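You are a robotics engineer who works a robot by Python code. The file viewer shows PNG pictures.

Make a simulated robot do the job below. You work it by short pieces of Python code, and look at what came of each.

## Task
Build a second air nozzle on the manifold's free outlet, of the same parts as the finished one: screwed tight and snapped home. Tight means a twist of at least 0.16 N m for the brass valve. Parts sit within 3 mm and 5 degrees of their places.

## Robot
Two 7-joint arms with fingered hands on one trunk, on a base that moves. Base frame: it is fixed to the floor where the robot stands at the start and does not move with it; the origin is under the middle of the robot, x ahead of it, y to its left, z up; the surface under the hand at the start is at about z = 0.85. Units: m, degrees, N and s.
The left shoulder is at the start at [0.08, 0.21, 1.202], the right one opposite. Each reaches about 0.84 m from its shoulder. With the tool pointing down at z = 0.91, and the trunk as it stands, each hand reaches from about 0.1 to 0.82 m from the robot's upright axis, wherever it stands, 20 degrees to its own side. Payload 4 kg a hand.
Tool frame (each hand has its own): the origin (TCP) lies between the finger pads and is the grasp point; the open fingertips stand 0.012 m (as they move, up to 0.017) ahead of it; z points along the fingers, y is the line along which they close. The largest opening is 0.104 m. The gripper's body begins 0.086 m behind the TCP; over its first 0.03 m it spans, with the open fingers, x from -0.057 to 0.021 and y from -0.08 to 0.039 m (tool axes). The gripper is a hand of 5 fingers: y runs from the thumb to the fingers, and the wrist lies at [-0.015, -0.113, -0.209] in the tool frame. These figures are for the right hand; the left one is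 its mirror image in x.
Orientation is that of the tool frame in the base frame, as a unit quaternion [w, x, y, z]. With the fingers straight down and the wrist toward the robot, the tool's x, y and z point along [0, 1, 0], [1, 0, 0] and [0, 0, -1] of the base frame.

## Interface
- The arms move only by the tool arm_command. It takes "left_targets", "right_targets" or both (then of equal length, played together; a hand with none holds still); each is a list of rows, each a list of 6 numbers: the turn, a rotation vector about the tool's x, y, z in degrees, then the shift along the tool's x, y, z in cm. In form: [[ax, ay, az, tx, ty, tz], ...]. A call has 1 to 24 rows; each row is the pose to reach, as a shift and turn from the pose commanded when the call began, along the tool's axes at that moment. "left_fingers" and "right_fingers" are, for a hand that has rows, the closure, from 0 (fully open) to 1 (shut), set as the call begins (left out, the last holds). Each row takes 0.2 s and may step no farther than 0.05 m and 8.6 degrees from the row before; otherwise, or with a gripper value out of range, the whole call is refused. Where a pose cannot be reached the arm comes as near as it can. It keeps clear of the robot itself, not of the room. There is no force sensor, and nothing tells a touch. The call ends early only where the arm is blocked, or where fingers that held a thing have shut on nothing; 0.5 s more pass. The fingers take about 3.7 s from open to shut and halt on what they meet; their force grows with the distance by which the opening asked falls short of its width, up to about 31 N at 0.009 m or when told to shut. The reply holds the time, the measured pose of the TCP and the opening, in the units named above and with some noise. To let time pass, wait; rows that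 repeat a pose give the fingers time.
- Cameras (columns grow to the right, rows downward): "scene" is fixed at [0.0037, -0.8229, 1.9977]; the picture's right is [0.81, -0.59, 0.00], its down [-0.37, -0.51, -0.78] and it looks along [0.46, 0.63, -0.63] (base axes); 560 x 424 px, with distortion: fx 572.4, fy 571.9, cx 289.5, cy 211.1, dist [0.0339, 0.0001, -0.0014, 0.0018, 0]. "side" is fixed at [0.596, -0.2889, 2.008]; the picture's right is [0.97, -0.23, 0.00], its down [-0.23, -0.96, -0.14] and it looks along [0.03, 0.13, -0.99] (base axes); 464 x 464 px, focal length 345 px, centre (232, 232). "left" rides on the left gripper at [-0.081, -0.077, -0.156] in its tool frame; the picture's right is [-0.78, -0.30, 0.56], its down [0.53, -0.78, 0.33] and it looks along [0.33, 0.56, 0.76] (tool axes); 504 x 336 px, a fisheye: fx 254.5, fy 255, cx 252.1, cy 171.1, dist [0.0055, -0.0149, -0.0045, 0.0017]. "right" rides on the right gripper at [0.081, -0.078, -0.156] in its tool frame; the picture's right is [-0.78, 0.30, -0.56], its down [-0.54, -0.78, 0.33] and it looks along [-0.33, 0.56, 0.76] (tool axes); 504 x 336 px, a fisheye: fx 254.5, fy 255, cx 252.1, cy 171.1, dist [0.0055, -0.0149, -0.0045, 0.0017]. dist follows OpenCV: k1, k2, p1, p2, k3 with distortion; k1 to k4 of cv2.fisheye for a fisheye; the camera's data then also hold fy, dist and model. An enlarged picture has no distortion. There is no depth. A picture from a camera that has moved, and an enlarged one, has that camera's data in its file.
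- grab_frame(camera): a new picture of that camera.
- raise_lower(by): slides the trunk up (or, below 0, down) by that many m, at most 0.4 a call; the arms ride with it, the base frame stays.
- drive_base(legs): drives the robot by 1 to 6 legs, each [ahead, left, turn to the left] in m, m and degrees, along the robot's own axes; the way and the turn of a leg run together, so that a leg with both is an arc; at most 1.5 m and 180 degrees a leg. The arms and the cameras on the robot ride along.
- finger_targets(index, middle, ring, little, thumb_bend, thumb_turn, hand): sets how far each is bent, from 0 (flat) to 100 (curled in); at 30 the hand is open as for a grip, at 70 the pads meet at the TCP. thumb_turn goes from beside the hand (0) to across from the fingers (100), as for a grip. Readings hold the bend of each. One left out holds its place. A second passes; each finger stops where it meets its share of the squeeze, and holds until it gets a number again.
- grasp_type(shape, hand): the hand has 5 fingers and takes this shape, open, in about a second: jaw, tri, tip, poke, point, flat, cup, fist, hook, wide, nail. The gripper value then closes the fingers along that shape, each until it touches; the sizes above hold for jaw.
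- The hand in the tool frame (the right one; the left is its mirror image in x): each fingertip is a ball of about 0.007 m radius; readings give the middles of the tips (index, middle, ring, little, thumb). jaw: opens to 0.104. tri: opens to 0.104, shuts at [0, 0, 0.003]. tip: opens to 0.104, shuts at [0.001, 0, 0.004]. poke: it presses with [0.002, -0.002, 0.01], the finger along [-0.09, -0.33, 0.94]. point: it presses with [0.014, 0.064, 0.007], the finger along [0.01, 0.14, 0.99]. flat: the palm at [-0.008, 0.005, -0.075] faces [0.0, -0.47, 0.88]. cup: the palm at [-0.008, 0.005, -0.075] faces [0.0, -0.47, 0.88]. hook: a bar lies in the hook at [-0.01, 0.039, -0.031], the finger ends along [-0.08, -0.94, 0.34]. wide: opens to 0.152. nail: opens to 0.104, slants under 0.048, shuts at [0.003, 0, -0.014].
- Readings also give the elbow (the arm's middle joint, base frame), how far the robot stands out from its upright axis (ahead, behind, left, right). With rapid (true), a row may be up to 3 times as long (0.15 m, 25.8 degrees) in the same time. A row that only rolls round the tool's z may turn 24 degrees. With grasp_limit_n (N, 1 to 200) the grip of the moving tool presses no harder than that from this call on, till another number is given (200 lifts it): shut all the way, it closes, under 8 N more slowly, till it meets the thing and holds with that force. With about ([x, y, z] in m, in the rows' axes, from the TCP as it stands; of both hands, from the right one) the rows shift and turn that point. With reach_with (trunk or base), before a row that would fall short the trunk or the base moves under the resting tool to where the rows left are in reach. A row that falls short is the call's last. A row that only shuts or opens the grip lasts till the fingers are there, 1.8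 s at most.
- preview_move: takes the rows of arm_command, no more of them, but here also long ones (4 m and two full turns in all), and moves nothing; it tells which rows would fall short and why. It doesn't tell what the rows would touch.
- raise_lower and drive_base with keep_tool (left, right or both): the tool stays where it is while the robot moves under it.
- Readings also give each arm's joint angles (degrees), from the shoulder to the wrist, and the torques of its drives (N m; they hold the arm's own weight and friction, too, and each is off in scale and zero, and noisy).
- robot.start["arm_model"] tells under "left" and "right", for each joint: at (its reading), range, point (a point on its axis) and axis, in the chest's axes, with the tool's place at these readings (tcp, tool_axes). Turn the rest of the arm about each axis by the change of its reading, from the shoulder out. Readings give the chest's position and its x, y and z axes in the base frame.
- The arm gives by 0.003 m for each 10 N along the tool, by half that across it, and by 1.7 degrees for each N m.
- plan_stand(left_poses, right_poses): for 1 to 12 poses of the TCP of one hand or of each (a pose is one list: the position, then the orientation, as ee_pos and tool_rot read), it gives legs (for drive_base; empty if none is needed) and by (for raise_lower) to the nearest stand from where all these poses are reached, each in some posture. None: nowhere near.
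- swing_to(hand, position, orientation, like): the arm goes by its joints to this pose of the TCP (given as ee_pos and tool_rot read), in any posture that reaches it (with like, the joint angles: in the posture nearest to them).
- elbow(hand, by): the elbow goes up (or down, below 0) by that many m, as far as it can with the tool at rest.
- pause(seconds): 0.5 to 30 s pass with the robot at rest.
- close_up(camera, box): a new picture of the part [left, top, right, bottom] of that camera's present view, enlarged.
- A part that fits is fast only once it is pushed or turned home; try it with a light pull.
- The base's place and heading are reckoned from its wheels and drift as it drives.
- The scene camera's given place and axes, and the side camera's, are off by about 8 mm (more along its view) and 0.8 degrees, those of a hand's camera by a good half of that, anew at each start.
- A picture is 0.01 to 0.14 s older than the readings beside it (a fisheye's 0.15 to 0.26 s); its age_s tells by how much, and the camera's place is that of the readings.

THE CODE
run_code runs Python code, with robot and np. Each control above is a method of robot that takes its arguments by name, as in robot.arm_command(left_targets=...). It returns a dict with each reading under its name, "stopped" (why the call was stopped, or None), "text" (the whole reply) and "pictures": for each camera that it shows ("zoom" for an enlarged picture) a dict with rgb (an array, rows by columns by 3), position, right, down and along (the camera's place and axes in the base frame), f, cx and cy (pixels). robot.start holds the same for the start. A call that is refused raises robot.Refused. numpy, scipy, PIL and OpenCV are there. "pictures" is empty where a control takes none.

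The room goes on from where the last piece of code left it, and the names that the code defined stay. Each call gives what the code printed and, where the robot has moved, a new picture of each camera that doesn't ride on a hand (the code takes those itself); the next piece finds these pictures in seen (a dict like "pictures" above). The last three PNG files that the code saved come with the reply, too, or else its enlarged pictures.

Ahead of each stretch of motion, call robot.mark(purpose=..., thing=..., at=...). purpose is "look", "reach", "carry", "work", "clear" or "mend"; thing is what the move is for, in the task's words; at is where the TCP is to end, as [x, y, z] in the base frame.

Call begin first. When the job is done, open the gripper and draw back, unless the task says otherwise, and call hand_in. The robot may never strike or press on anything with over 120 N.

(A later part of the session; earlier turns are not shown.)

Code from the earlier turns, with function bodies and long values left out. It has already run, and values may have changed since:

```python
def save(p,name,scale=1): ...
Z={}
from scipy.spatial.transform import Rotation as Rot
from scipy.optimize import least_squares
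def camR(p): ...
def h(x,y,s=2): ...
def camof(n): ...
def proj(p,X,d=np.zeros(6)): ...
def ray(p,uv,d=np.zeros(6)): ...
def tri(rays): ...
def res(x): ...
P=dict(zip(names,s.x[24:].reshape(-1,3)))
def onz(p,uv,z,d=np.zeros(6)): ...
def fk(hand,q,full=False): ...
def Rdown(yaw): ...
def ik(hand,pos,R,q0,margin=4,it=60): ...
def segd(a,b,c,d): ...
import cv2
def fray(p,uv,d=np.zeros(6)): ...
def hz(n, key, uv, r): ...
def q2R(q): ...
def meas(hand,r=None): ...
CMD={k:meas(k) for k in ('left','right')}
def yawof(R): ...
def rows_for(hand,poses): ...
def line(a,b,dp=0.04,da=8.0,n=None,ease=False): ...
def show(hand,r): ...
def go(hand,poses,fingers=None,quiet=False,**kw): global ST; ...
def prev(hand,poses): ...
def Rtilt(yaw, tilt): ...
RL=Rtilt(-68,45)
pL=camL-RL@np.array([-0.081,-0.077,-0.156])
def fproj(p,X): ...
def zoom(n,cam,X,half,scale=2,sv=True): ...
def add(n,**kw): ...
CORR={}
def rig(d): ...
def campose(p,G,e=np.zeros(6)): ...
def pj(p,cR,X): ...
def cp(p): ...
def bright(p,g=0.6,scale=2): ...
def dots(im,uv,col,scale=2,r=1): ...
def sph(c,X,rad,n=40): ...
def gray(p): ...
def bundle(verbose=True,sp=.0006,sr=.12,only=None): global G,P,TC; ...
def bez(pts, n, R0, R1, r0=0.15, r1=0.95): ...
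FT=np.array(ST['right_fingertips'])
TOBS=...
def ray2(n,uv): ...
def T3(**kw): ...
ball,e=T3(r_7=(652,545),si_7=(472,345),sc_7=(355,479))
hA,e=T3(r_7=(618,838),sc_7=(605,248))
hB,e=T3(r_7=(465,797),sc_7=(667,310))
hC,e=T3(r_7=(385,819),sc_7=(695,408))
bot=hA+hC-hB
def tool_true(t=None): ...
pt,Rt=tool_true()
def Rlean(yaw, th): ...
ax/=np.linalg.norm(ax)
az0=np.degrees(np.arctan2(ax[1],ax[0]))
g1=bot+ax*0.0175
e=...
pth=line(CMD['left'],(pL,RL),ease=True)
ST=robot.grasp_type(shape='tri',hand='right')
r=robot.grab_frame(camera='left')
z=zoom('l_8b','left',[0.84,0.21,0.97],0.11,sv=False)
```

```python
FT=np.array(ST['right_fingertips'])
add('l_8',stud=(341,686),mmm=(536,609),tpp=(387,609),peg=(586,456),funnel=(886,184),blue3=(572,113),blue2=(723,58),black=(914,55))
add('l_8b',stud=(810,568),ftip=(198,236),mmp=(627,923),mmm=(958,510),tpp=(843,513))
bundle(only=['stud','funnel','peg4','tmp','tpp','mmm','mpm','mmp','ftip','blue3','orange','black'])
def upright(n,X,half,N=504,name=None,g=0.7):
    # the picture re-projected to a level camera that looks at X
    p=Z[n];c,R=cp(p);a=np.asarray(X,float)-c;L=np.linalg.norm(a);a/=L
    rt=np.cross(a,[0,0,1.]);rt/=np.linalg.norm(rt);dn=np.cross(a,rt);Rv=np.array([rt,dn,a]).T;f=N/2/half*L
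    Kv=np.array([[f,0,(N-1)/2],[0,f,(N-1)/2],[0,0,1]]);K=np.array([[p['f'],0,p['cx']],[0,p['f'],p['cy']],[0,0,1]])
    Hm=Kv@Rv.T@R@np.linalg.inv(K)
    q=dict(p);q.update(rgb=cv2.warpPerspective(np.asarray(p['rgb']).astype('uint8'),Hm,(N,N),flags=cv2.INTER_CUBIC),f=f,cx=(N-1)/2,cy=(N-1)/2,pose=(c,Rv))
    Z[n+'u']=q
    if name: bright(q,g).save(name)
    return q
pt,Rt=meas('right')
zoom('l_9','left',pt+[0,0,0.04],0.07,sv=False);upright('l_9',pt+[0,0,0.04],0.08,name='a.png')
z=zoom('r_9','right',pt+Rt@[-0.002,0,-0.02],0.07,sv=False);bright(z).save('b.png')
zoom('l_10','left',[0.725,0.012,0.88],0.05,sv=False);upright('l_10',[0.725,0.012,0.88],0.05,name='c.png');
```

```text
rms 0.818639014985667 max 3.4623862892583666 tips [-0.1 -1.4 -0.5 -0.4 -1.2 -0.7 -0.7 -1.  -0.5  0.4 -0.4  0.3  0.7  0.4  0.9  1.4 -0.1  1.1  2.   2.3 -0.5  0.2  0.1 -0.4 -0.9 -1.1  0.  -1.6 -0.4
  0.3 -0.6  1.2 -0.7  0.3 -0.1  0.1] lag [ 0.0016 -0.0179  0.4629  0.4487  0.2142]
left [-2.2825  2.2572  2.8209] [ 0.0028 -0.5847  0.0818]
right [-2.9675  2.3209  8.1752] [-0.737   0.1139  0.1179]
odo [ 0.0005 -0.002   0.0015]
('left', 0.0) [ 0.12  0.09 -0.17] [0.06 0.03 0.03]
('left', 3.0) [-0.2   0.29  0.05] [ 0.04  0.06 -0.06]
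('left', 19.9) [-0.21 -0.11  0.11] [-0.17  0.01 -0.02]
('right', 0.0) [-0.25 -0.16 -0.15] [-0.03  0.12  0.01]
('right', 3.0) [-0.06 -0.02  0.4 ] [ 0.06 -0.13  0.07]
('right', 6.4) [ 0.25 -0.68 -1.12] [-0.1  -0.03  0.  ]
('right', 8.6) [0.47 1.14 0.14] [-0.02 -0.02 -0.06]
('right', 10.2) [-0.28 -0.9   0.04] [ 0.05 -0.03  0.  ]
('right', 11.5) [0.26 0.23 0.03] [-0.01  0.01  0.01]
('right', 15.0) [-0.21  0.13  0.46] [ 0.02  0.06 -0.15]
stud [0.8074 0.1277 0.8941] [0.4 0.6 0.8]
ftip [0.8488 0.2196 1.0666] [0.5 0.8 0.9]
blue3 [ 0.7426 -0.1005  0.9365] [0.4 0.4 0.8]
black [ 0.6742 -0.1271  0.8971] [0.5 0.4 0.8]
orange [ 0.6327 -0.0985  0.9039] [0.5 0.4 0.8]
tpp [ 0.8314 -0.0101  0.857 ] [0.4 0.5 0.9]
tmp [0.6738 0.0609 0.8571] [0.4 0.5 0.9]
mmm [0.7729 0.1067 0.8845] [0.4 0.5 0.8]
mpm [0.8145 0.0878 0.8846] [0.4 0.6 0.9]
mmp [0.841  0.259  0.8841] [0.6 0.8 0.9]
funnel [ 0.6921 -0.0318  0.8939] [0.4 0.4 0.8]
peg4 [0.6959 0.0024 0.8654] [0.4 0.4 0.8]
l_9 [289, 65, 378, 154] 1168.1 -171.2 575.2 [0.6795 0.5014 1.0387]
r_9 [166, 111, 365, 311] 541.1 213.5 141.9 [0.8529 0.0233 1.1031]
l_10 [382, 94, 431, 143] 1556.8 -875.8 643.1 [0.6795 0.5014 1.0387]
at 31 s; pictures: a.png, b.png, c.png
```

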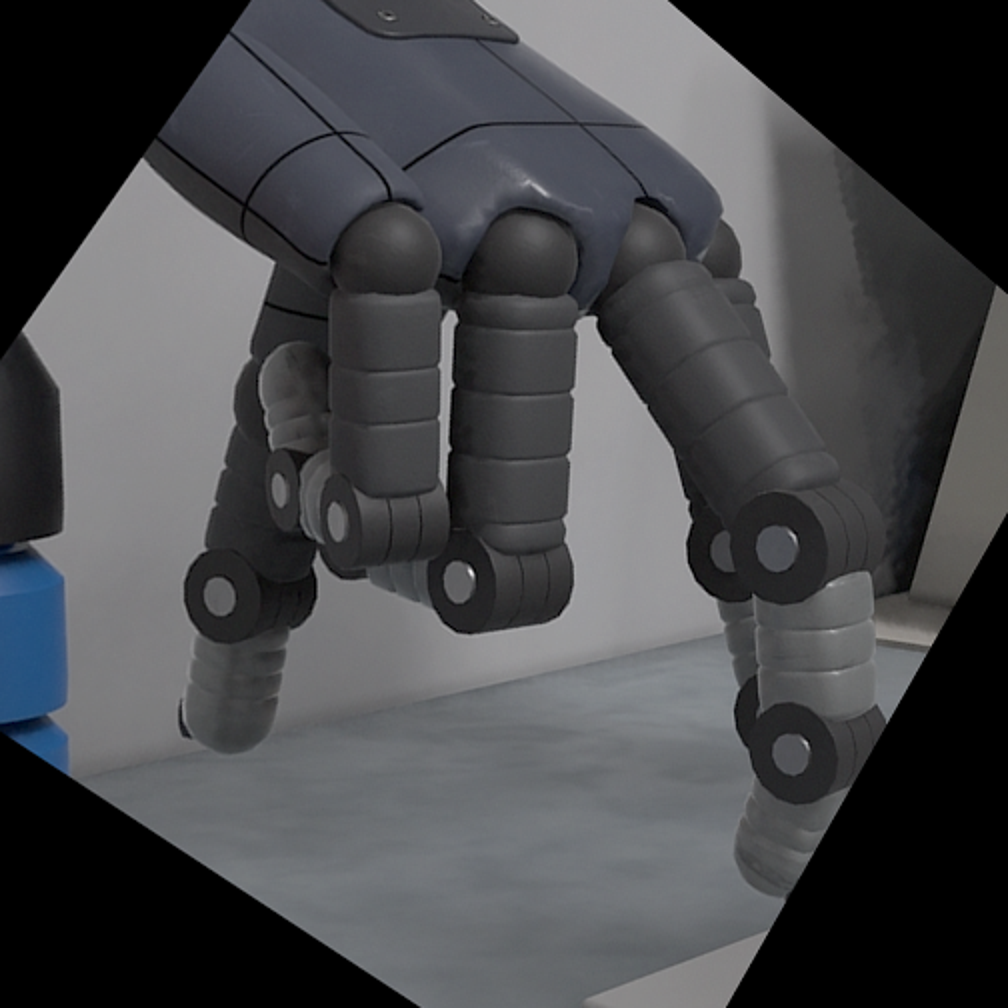

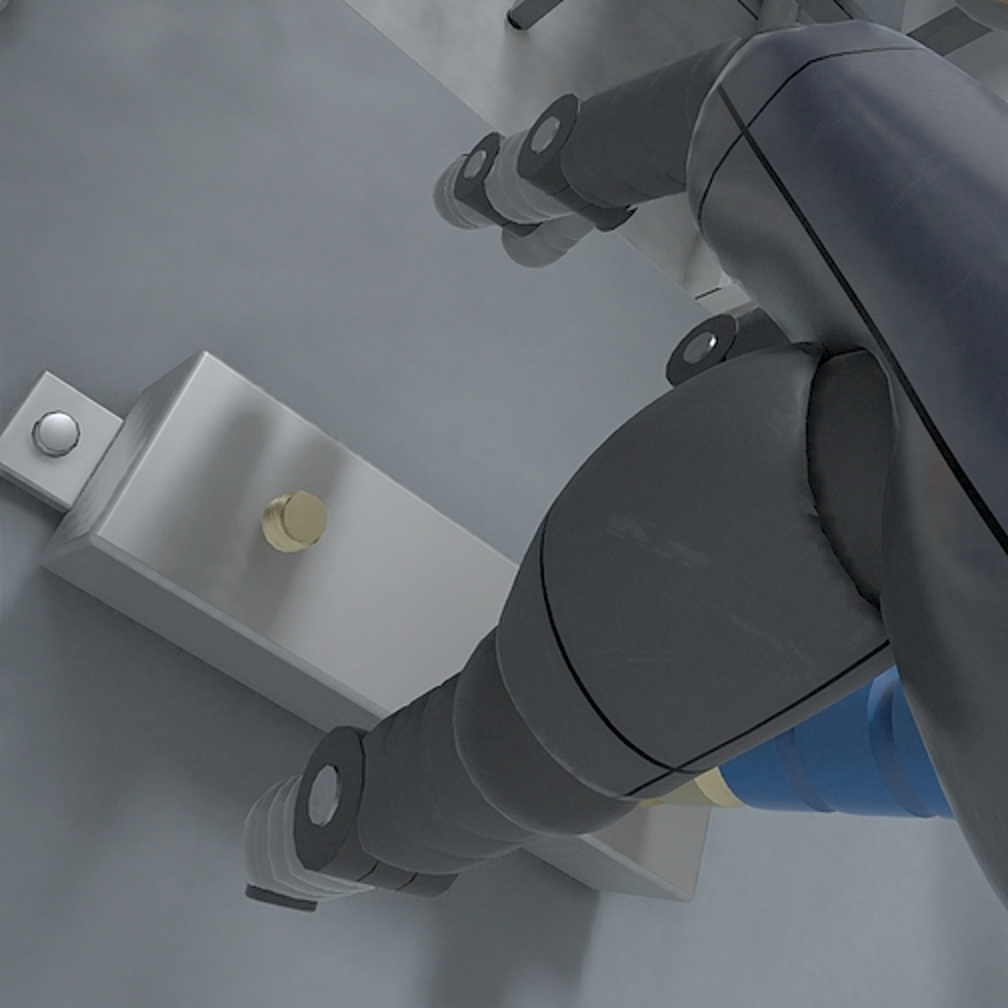

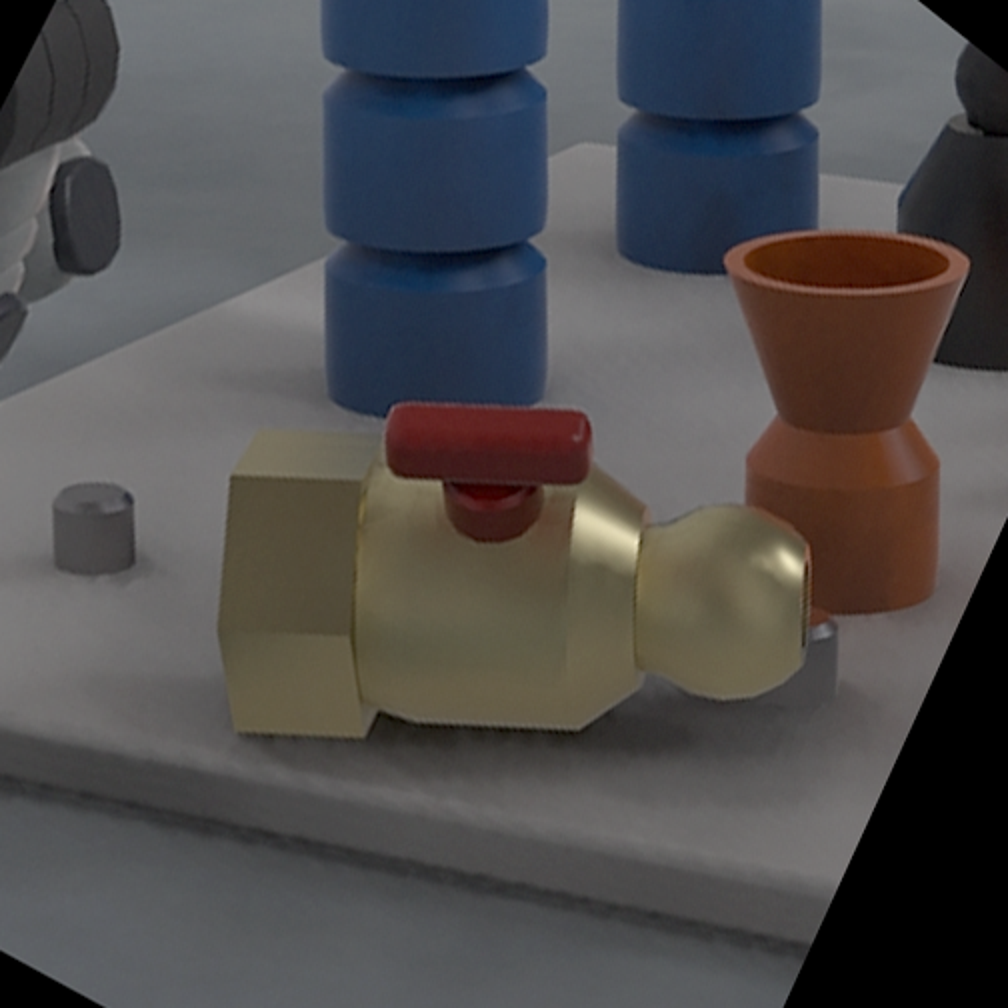

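```python
ball,_=T3(r_7=(652,545),si_7=(472,345),sc_7=(355,479),l_10u=(729,602))
hA,e1=T3(r_7=(618,838),sc_7=(605,248),l_10u=(232,476));hB,e2=T3(r_7=(465,797),sc_7=(667,310),l_10u=(255,431));hC,_=T3(r_7=(385,819),sc_7=(695,408))
bot=hA+hC-hB;ax=ball-bot;ax[2]=0;ax/=np.linalg.norm(ax);az0=np.degrees(np.arctan2(ax[1],ax[0]));print(bot,ball,az0,e1,e2)
m_=np.array([-0.001,0,0.004])
def pickpose(th,ph,sk,axial=0.0225,dz=0.0005,bias=0.001):
    R=Rot.from_rotvec(ax*np.radians(ph)).as_matrix()@Rlean(az0-90+sk,th)
    return bot+ax*axial+[0,bias,dz]-R@m_,R
F=P['funnel'];an=np.linspace(0,2*np.pi,72)
rim=np.concatenate([F+np.c_[r*np.cos(an),r*np.sin(an),0*an-d] for r,d in [(.0128,0),(.01,.008)]])
def dseg(Q,a,b):
    u=b-a;t=np.clip((Q-a)@u/(u@u),0,1)[:,None];return np.linalg.norm(Q-a-t*u,axis=1).min()
for th,ph,sk in [(28,0,0),(28,7,3),(25,7,3),(30,7,3),(28,9,3)]:
    p,R=pickpose(th,ph,sk);T=lambda v:p+R@np.array(v)
    tip,ip,mcp=T([0,-.026,.003]),T([0,-.0355,-.017]),T([0,-.034,-.05])
    print(th,ph,sk,'thumb-funnel',round(1000*min(dseg(rim,tip,ip),dseg(rim,ip,mcp)),1),'index z',T([.0075,.026,.004])[2].round(4),'mid',T([-.0095,.026,.004])[2].round(4),'thumb',tip[2].round(4),'cam',T([.081,-.078,-.156]).round(3))
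pp,Rp=pickpose(28,7,3)
a_t=Rp.T@ax;b_t=Rp.T@(bot-pp);print(a_t,b_t)
St=P['stud'].copy()
def align(a,b):
    v=np.cross(a,b);return Rot.from_rotvec(v/np.linalg.norm(v)*np.arctan2(np.linalg.norm(v),a@b)).as_matrix()
def Rz(d): return Rot.from_euler('z',d,degrees=True).as_matrix()
Rup=align(ax,np.array([0,0,1.]))@Rp
cb=np.array(ST['chest position']);q=np.array([66,62,-95,80,116,-75,-35.])
for d in range(-10,-181,-15):
    R=Rz(d)@Rup;p=St-R@b_t;q,e=ik('right',p-cb,R,q,it=30);W=fk('right',q,True)[2]+cb
    print(d,round(e,4),q.round(0),W[3].round(3),W[5].round(3))
prev('right',[(pp+[0,0,0.06],Rp),(pp,Rp),(pp+[0,0,0.08],Rp)]+[(St+[0,0,0.03]-Rz(-35)@Rup@b_t,Rz(-35)@Rup)]+[(St-Rz(d)@Rup@b_t,Rz(d)@Rup) for d in range(-35,-171,-15)]);
```

```text
[0.7503 0.011  0.8714] [0.7023 0.0135 0.8714] 177.01243371760052 [0.1, 0.2, 0.1] [0.1, 0.3, 0.2]
28 0 0 thumb-funnel 9.8 index z 0.8679 mid 0.8759 thumb 0.8723 cam [ 0.576 -0.057  0.975]
28 7 3 thumb-funnel 14.1 index z 0.8648 mid 0.8726 thumb 0.8755 cam [ 0.581 -0.052  0.984]
25 7 3 thumb-funnel 15.3 index z 0.8652 mid 0.8722 thumb 0.8755 cam [ 0.587 -0.051  0.992]
30 7 3 thumb-funnel 13.2 index z 0.8645 mid 0.8729 thumb 0.8754 cam [ 0.577 -0.052  0.979]
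28 9 3 thumb-funnel 14.9 index z 0.8639 mid 0.8717 thumb 0.8764 cam [ 0.581 -0.048  0.987]
[ 0.8817  0.0523 -0.4688] [-0.0206 -0.0021  0.0151]
-10 0.056 [  -2.   71.  -69.    6.  122. -111.  -58.] [ 0.703 -0.028  1.097] [0.987 0.031 1.016]
-25 0.0 [  19.   61.  -65.   32.  120. -101.  -38.] [ 0.66  -0.121  1.05 ] [ 0.948 -0.051  0.998]
-40 0.0 [ 33.  52. -63.  52. 115. -89. -25.] [ 0.607 -0.16   1.011] [ 0.897 -0.082  0.998]
-55 0.0 [ 45.  42. -63.  69. 106. -77. -14.] [ 0.549 -0.171  0.976] [ 0.84  -0.098  0.998]
-70 0.0 [ 57.  32. -67.  84.  94. -67.  -3.] [ 0.49  -0.159  0.945] [ 0.78  -0.098  0.998]
-85 0.0 [ 69.  17. -69.  97.  76. -63.   6.] [ 0.434 -0.104  0.915] [ 0.723 -0.084  0.998]
-100 0.0 [ 69.  -6. -58. 107.  54. -65.   7.] [0.392 0.011 0.906] [ 0.671 -0.054  0.998]
-115 0.0 [ 63. -22. -50. 115.  40. -54.   9.] [0.352 0.083 0.93 ] [ 0.628 -0.013  0.998]
-130 0.0 [ 57. -35. -49. 118.  23. -36.  18.] [0.312 0.123 0.963] [0.598 0.038 0.998]
-145 0.0 [ 60. -49. -54. 116.  -4. -17.  33.] [0.292 0.173 1.014] [0.582 0.096 0.998]
-160 0.047 [ 71. -62. -55. 110.  -6.   4.  22.] [0.317 0.229 1.072] [0.589 0.132 0.989]
-175 0.0 [ 65. -56. -70. 100.  57.  38. -29.] [0.299 0.2   1.04 ] [0.596 0.213 0.998]
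every row is in reach
right fingertips at the last pose, as now bent (base frame): [[0.824, 0.073, 0.929], [0.817, 0.068, 0.913], [0.743, 0.119, 0.923], [0.732, 0.117, 0.917], [0.79, 0.185, 0.916]]
at 33 s; pictures: scene, side
```

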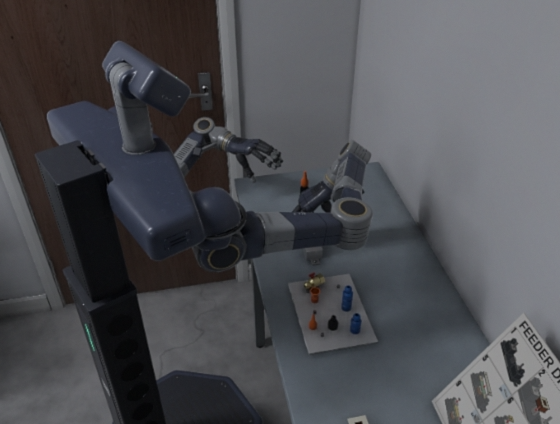

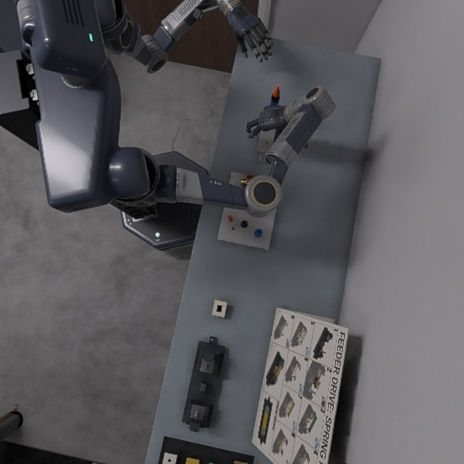

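```python
pp,Rp=pickpose(28,6,3,dz=0.001)
pre=pp+[0,0.004,0.035]
robot.mark(purpose="mend",thing="brass valve",at=[float(v) for v in pp])
pc,Rc=CMD['right']
pth=bez([pc,pc+[-0.02,-0.05,0.01],pre+[0,0.005,0.04],pre],12,Rc,Rp,r0=0.0,r1=0.85)
go('right',pth,fingers=0.63)
def snap(tag,X,half=0.05,side=False,rhalf=None):
    z=zoom('r_'+tag,'right',X,rhalf or half,sv=False);bright(z).save('a.png')
    zoom('l_'+tag,'left',X,half*1.1,sv=False);z=Z['l_'+tag]
    CORR.setdefault(('left',z['t']),CORR[('left',19.9)])
    upright('l_'+tag,X,half,name='b.png')
    if side: z=zoom(side[:2]+'_'+tag,side,X,0.06,sv=False);bright(z).save('c.png')
    print(ST['right_fingertips'],ST['right_bend'])
snap('11',pp+[0,0,0.02],0.06,side='side')
```

```text
t=37.1 right pos [0.7236 0.0174 0.9117] err_mm [-1.4 -0.1  1.3] rot_err [ 0.04 -0.15 -0.31] yaw 89.7 open 0.0398 stopped None
   q [81.1, 73.5, -106.4, 126.0, 72.5, -47.1, -54.8] tau [-1.15, 7.04, 4.5, 3.07, 0.23, 0.97, -0.1] chest z 1.2036
r_11 [155, 143, 306, 295] 745.8 328.3 86.7 [ 0.58   -0.049   1.0201]
l_11 [369, 80, 435, 146] 1157.0 -574.6 581.3 [0.6786 0.5004 1.038 ]
si_11 [231, 163, 266, 199] 4450.7 19.3 889.3 [ 0.596  -0.2889  2.008 ]
[[0.0093, 0.0272, 0.0035], [-0.0081, 0.026, 0.0042], [-0.0248, -0.0067, -0.0553], [-0.0369, -0.0079, -0.062], [-0.0005, -0.0272, 0.0034]] [55.0, 55.0, 95.0, 96.0, 54.0, 100.0]
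at 37 s; pictures: scene, side, a.png, b.png, c.png
```

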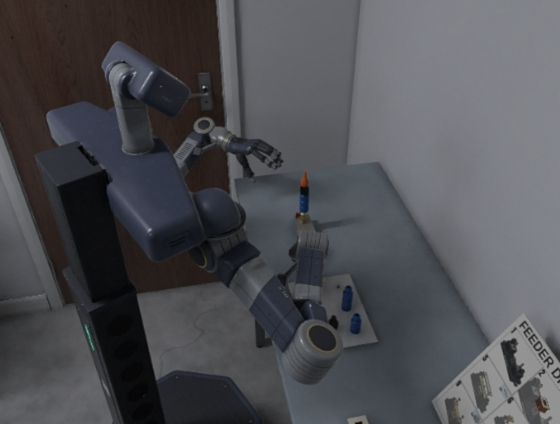

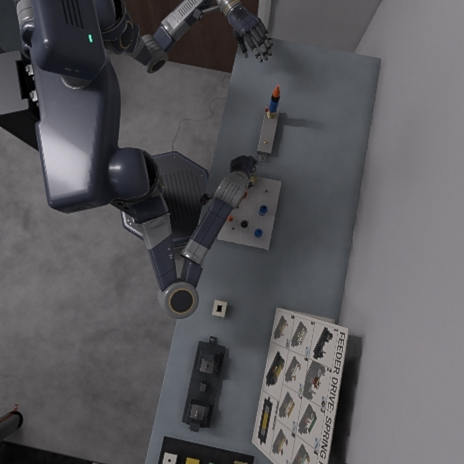

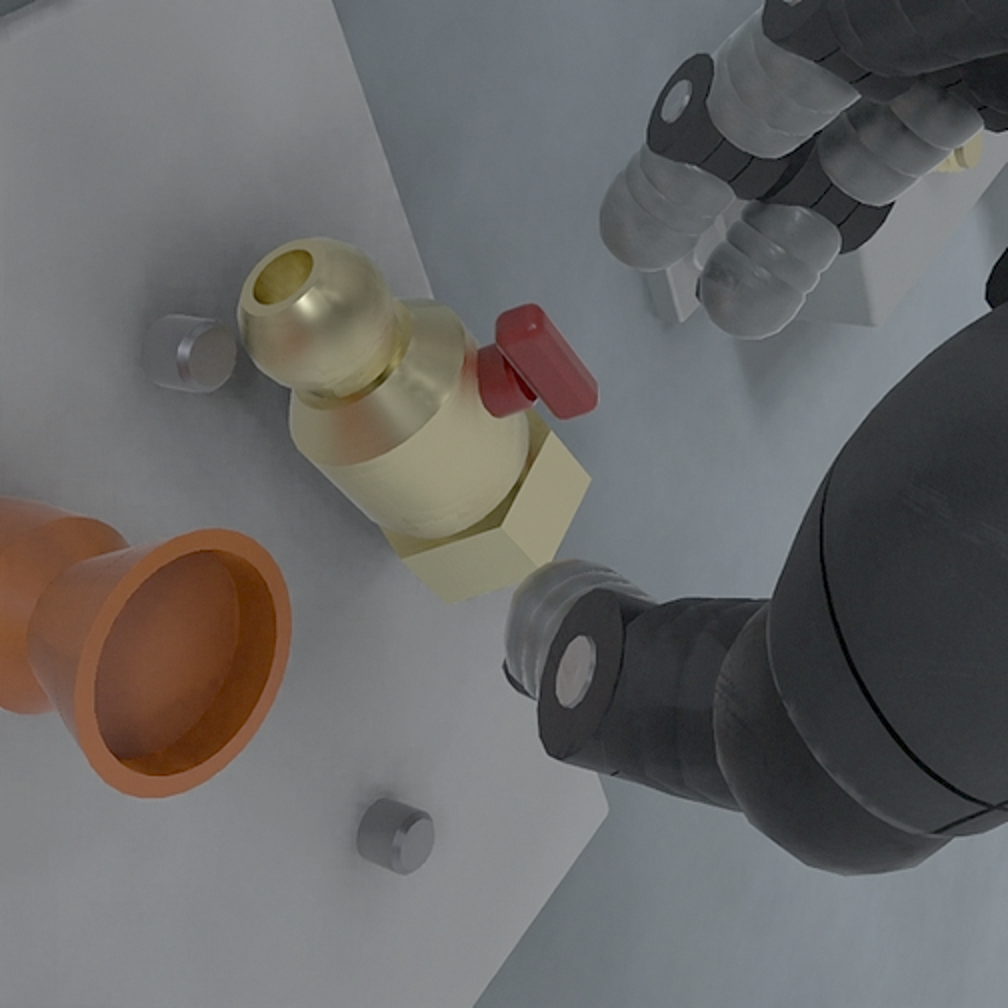

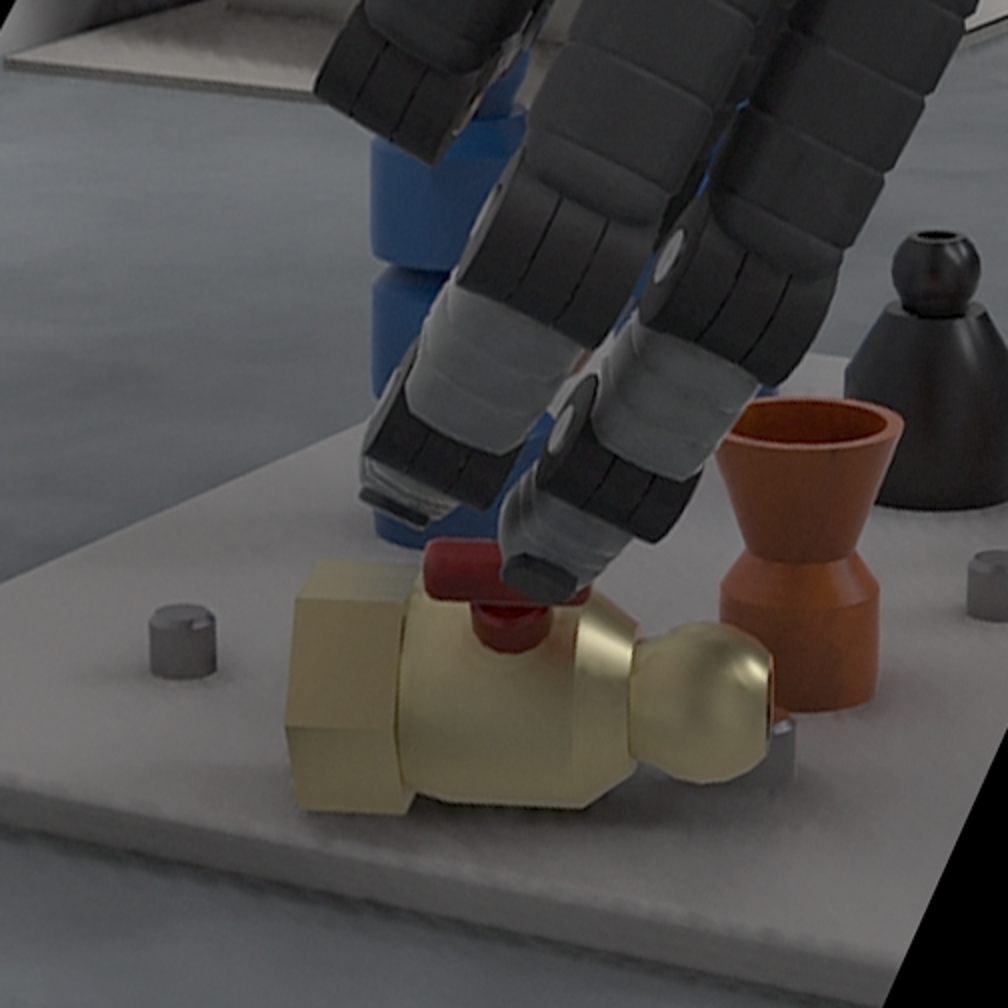

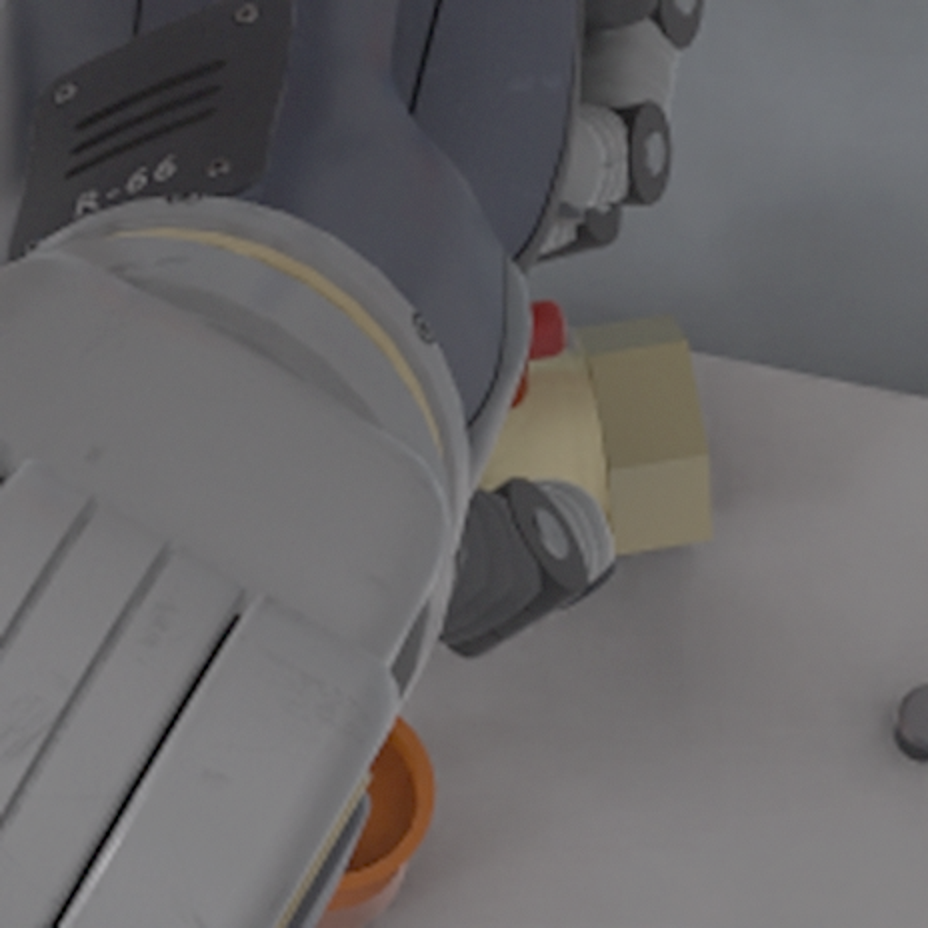

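```python
def pnp(n,pts,sp=0.002,sr=0.3):
    p=Z[n];Xs=np.array([x for x,_ in pts]);uv=np.array([h(*u) for _,u in pts]);sg=np.r_[[sp]*3,[np.radians(sr)]*3]
    s=least_squares(lambda e:np.r_[e/sg,((pj(p,campose(p,G,e),Xs)-uv)/0.8).ravel()],np.zeros(6),x_scale=sg,loss='soft_l1',f_scale=2)
    print('pnp',(s.x[:3]*1000).round(2),np.degrees(s.x[3:]).round(2),'rms',np.sqrt(np.mean(s.fun[6:]**2)).round(2))
    CORR[(p['cam'],p['t'])]=s.x;TC[(p['cam'],p['t'])]=s.x;return s.x
pnp('r_11',[(P['peg4'],(212,360)),(P['funnel'],(183,663)),(P['peg'],(417,844)),(ball,(319,316)),(hA,(591,480)),(hB,(540,567)),(hC,(450,602)),(P['tpp'],(608,810))])
pt,Rt=tool_true();lat=np.cross(ax,[0,0,1.])
FT=np.array(ST['right_fingertips'])
for i in (0,1,4):
    w=pt+Rt@FT[i]-bot;print(i,(1000*np.array([w@ax,w@lat,w[2]])).round(1))
z=Z['l_11u'];im=bright(z);cR=cp(z)
for f in FT[[0,1,4]]: dots(im,pj(z,cR,sph(cR[0],pt+Rt@f,0.007)),'red')
dots(im,pj(z,cR,np.array([hA,hB,P['peg'],P['funnel'],P['black']])),'cyan',r=2)
im.save('ov.png')
```

```text
pnp [-1.3  -0.42  0.73] [-0.38  0.18 -0.07] rms 1.71
0 [36.  30.4 30.7]
1 [20.3 30.8 38.2]
4 [ 25.  -22.7  41.3]
at 37 s; pictures: ov.png
```

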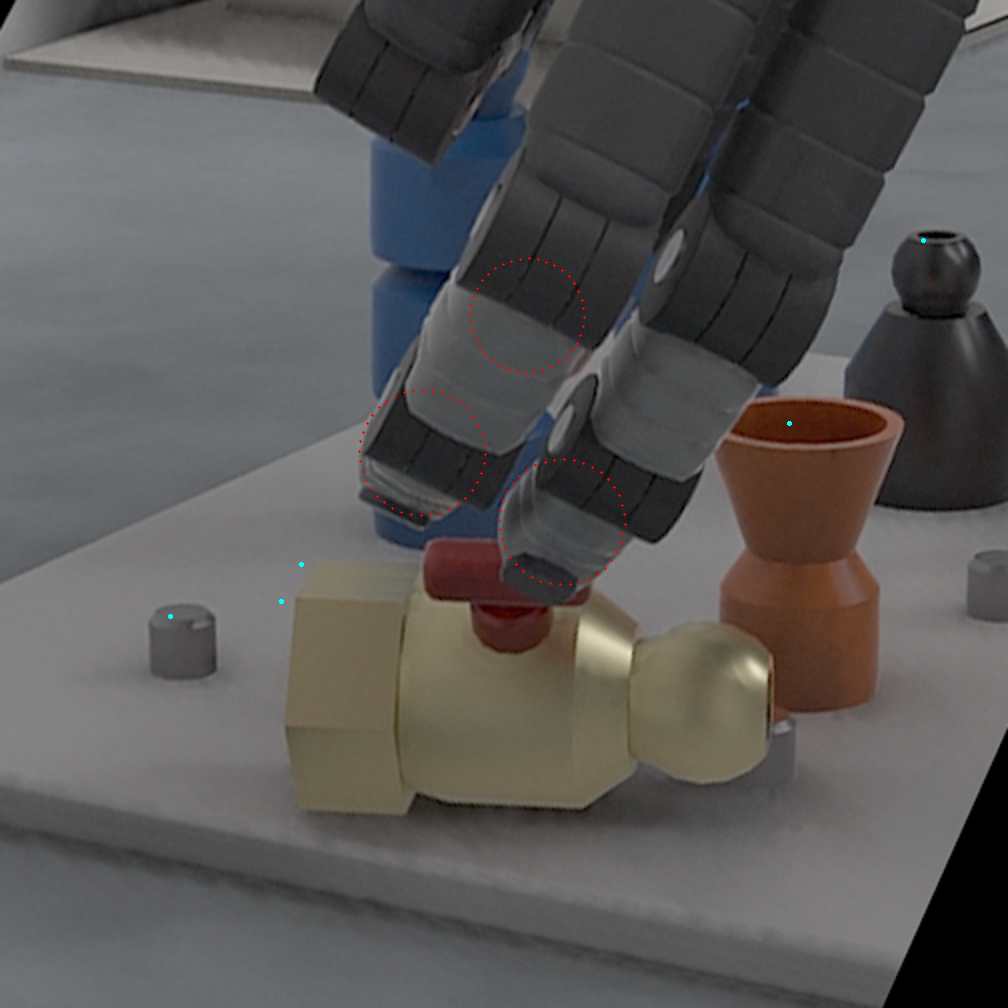

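```python
LREF=cp(Z['l_8'])
for n in ('l_8','l_8b','l_10','l_9'): Z[n]['pose']=LREF
def Kof(p): return np.array([[p['f'],0,p['cx']],[0,p['f'],p['cy']],[0,0,1]])
def lregister(z,refs=('l_8','l_8b','l_10')):
    g=gray(z);sh=[]
    for n in refs:
        Hm=Kof(z)@np.linalg.inv(Kof(Z[n]));w=cv2.warpPerspective(gray(Z[n]),Hm,g.shape[::-1],flags=cv2.INTER_CUBIC)
        mk=cv2.erode(cv2.warpPerspective(np.ones(Z[n]['rgb'].shape[:2],'uint8'),Hm,g.shape[::-1]),np.ones((45,45),'uint8'),borderValue=0);mk[:34]=0;mk[-34:]=0;mk[:,:34]=0;mk[:,-34:]=0
        c=cv2.goodFeaturesToTrack(cv2.GaussianBlur(w,(0,0),1.2),60,0.03,14,mask=mk,blockSize=9)
        if c is None: continue
        for x,y in c[:,0].astype(int):
            m=cv2.matchTemplate(g[y-33:y+34,x-33:x+34],w[y-18:y+19,x-18:x+19],cv2.TM_CCOEFF_NORMED);j,i=np.unravel_index(m.argmax(),m.shape)
            if m.max()>0.93 and 0<i<30 and 0<j<30:
                sh.append([i-15+.5*(m[j,i-1]-m[j,i+1])/(m[j,i-1]-2*m[j,i]+m[j,i+1]),j-15+.5*(m[j-1,i]-m[j+1,i])/(m[j-1,i]-2*m[j,i]+m[j+1,i])])
    z['pose']=LREF
    if len(sh)>=3:
        sh=np.array(sh);d=np.median(sh,0);z['cx']+=d[0];z['cy']+=d[1];print(' left reg',d.round(2),len(sh),np.median(np.abs(sh-d),0).round(2))
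    else: print(' left reg: none')
def snap(tag,X,half=0.05,side=False,rhalf=None,RX=None):
    z=zoom('r_'+tag,'right',X if RX is None else RX,rhalf or half,sv=False);bright(z).save('a.png')
    z=zoom('l_'+tag,'left',X,half*1.1,sv=False);lregister(z)
    upright('l_'+tag,X,half,name='b.png',g=0.6)
    if side: z=zoom(side[:2]+'_'+tag,side,X,0.06,sv=False);bright(z).save('c.png')
    print(ST['right_fingertips'],ST['right_bend'])
def moved(dR,about,dt,base=None):
    p,R=base or CMD['right'];about=np.asarray(about,float);return about+dR@(p-about)+dt,dR@R
idx=pt+Rt@FT[0];dR=Rot.from_rotvec(ax*np.radians(-3)).as_matrix();sh=-0.0032*ax-0.003*lat
pth=[moved(dR,idx,sh*a+[0,0,-d]) for a,d in [(.5,.008),(.8,.018),(1,.027),(1,.033),(1,.035),(1,.0355)]]
go('right',pth)
snap('12',pp+[0,0,0.005],0.05,side='side')
```

```text
t=38.5 right pos [0.7257 0.0151 0.8757] err_mm [-2.4  1.2  2.1] rot_err [ 0.05 -0.06 -0.04] yaw 90.0 open 0.0396 stopped None
   q [84.2, 68.9, -112.9, 120.9, 73.7, -41.6, -63.8] tau [-0.55, 6.81, 3.34, 2.84, 0.04, 0.47, -0.12] chest z 1.2036
r_12 [185, 150, 321, 285] 856.1 248.3 77.5 [ 0.5825 -0.0576  0.9803]
l_12 [379, 92, 433, 147] 1412.8 -771.5 603.2 [0.6784 0.5005 1.0378]
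 left reg [-0.81  1.7 ] 18 [0.06 0.13]
si_12 [231, 165, 266, 200] 4577.9 13.3 888.2 [ 0.596  -0.2889  2.008 ]
[[0.0077, 0.0257, 0.0042], [-0.0081, 0.026, 0.0042], [-0.0248, -0.0067, -0.0553], [-0.0369, -0.0079, -0.062], [-0.0005, -0.0272, 0.0034]] [56.0, 55.0, 95.0, 96.0, 54.0, 100.0]
at 39 s; pictures: scene, side, a.png, b.png, c.png
```

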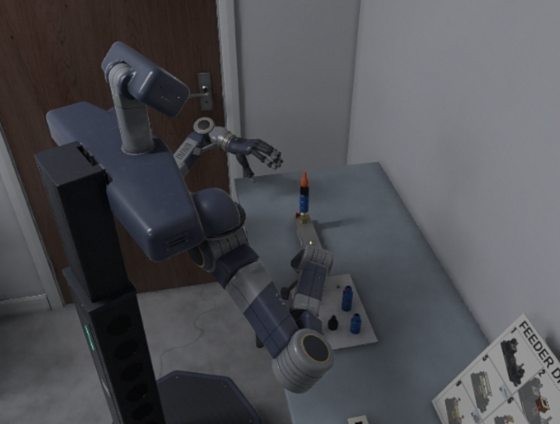

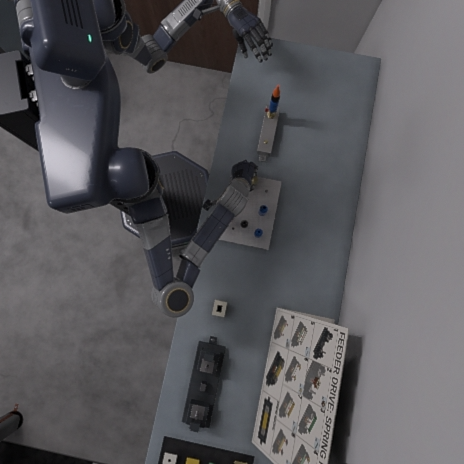

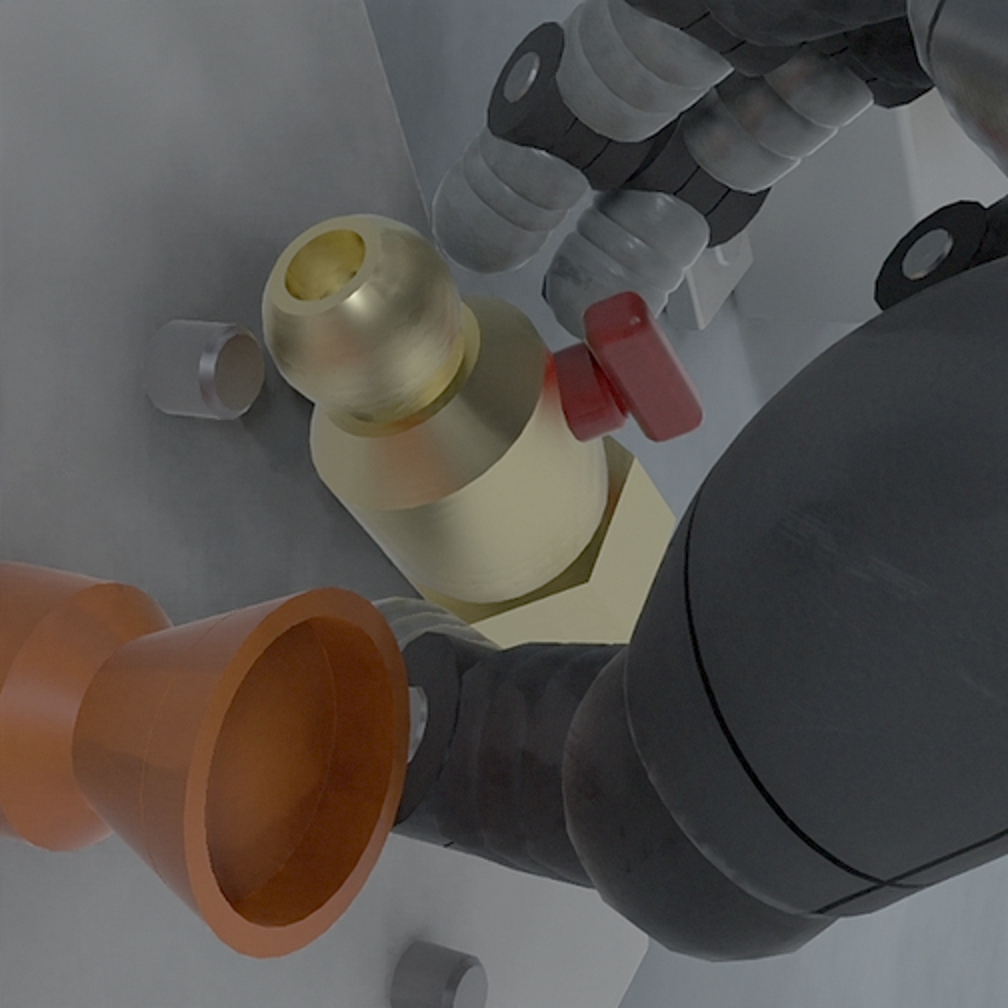

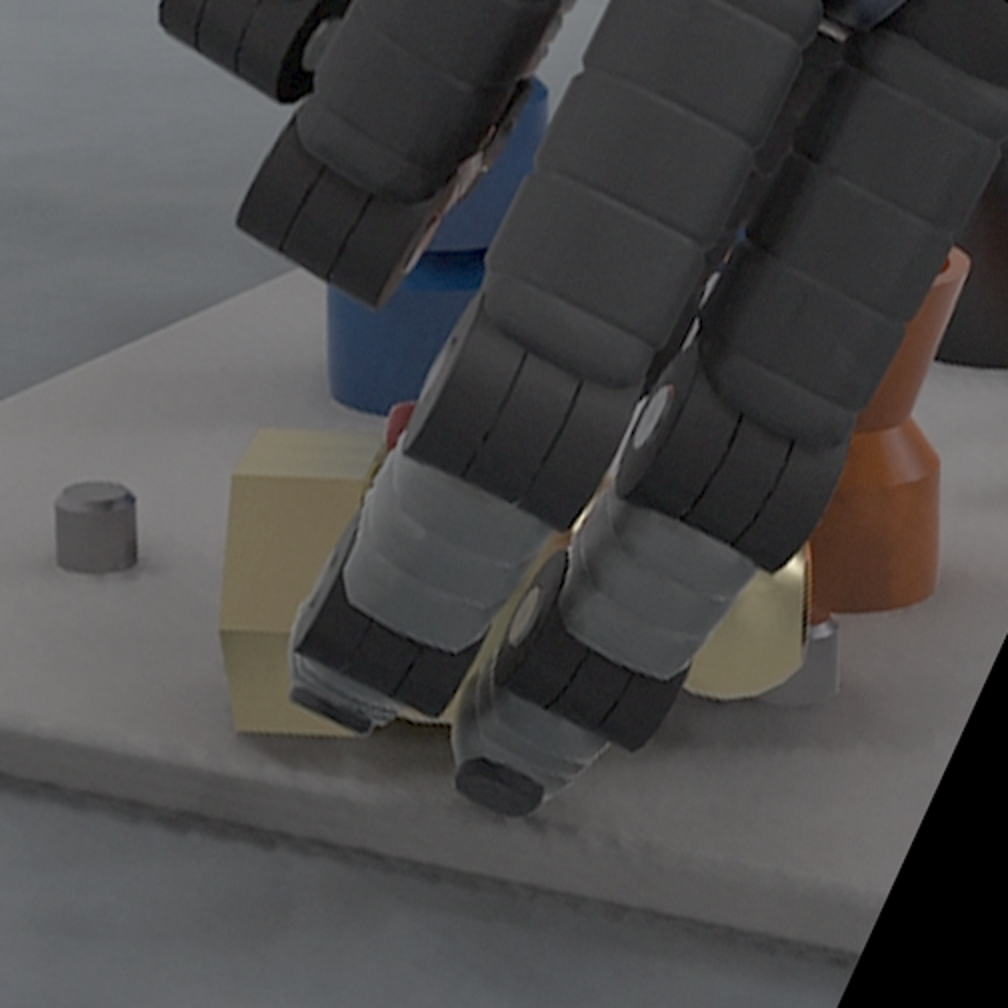

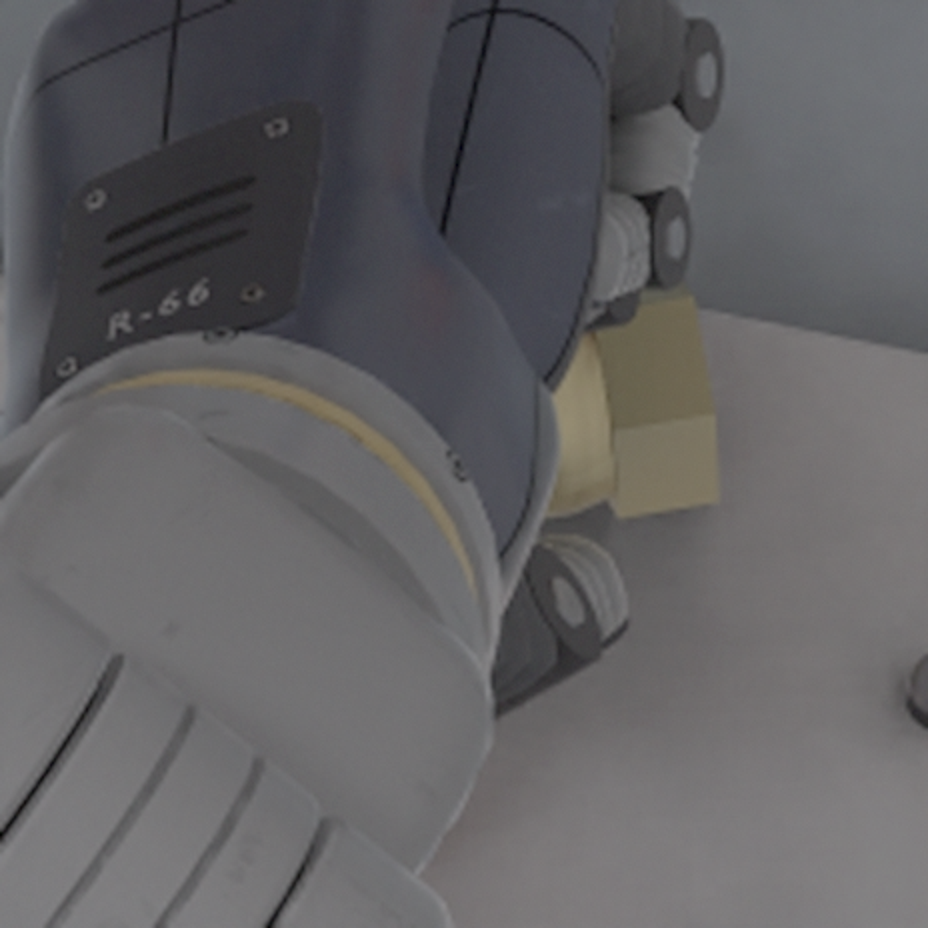

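```python
for nm,kw in [('index',dict(r_12=(492,215),l_12u=(530,728))),('middle',dict(r_12=(602,287),l_12u=(365,652))),('thumb',dict(r_12=(408,670),si_12=(568,595)))]:
    X,e=T3(**kw);w=X-bot;print(nm,(1000*np.array([w@ax,w@lat,w[2]])).round(1),e)
```

```text
index [31.1 27.  -4.6] [0.4, 0.4]
middle [15.7 28.7  2.8] [0.2, 0.2]
thumb [ 21.1 -24.1   2.5] [0.7, 0.7]
at 39 s; pictures: none, as the robot has not moved
```

```python
go('right',[CMD['right']],fingers=1.0,grasp_limit_n=22)
snap('13',pp+[0,0,0.005],0.05,side='side')
```

```text
t=40.4 right pos [0.7259 0.0151 0.8757] err_mm [-2.2  1.2  2.1] rot_err [ 0.05 -0.06 -0.04] yaw 90.0 open 0.0179 stopped None
   q [84.2, 68.9, -112.9, 120.9, 73.6, -41.6, -63.7] tau [-0.2, 6.99, 2.87, 3.18, 0.01, 0.49, -0.08] chest z 1.2036
r_13 [185, 150, 321, 285] 856.1 248.3 77.5 [ 0.5825 -0.0575  0.9803]
l_13 [379, 92, 433, 147] 1412.8 -771.5 603.2 [0.6784 0.5006 1.0379]
 left reg [-0.24  1.12] 16 [0.15 0.25]
si_13 [231, 165, 266, 200] 4577.9 13.3 888.2 [ 0.596  -0.2889  2.008 ]
[[0.0093, 0.0146, 0.0037], [-0.0084, 0.0129, 0.0024], [-0.0247, -0.0078, -0.0601], [-0.0353, -0.0061, -0.0661], [-0.0005, -0.0218, 0.0031]] [64.0, 66.0, 98.0, 99.0, 58.0, 100.0]
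at 40 s; pictures: scene, side, a.png, b.png, c.png
```

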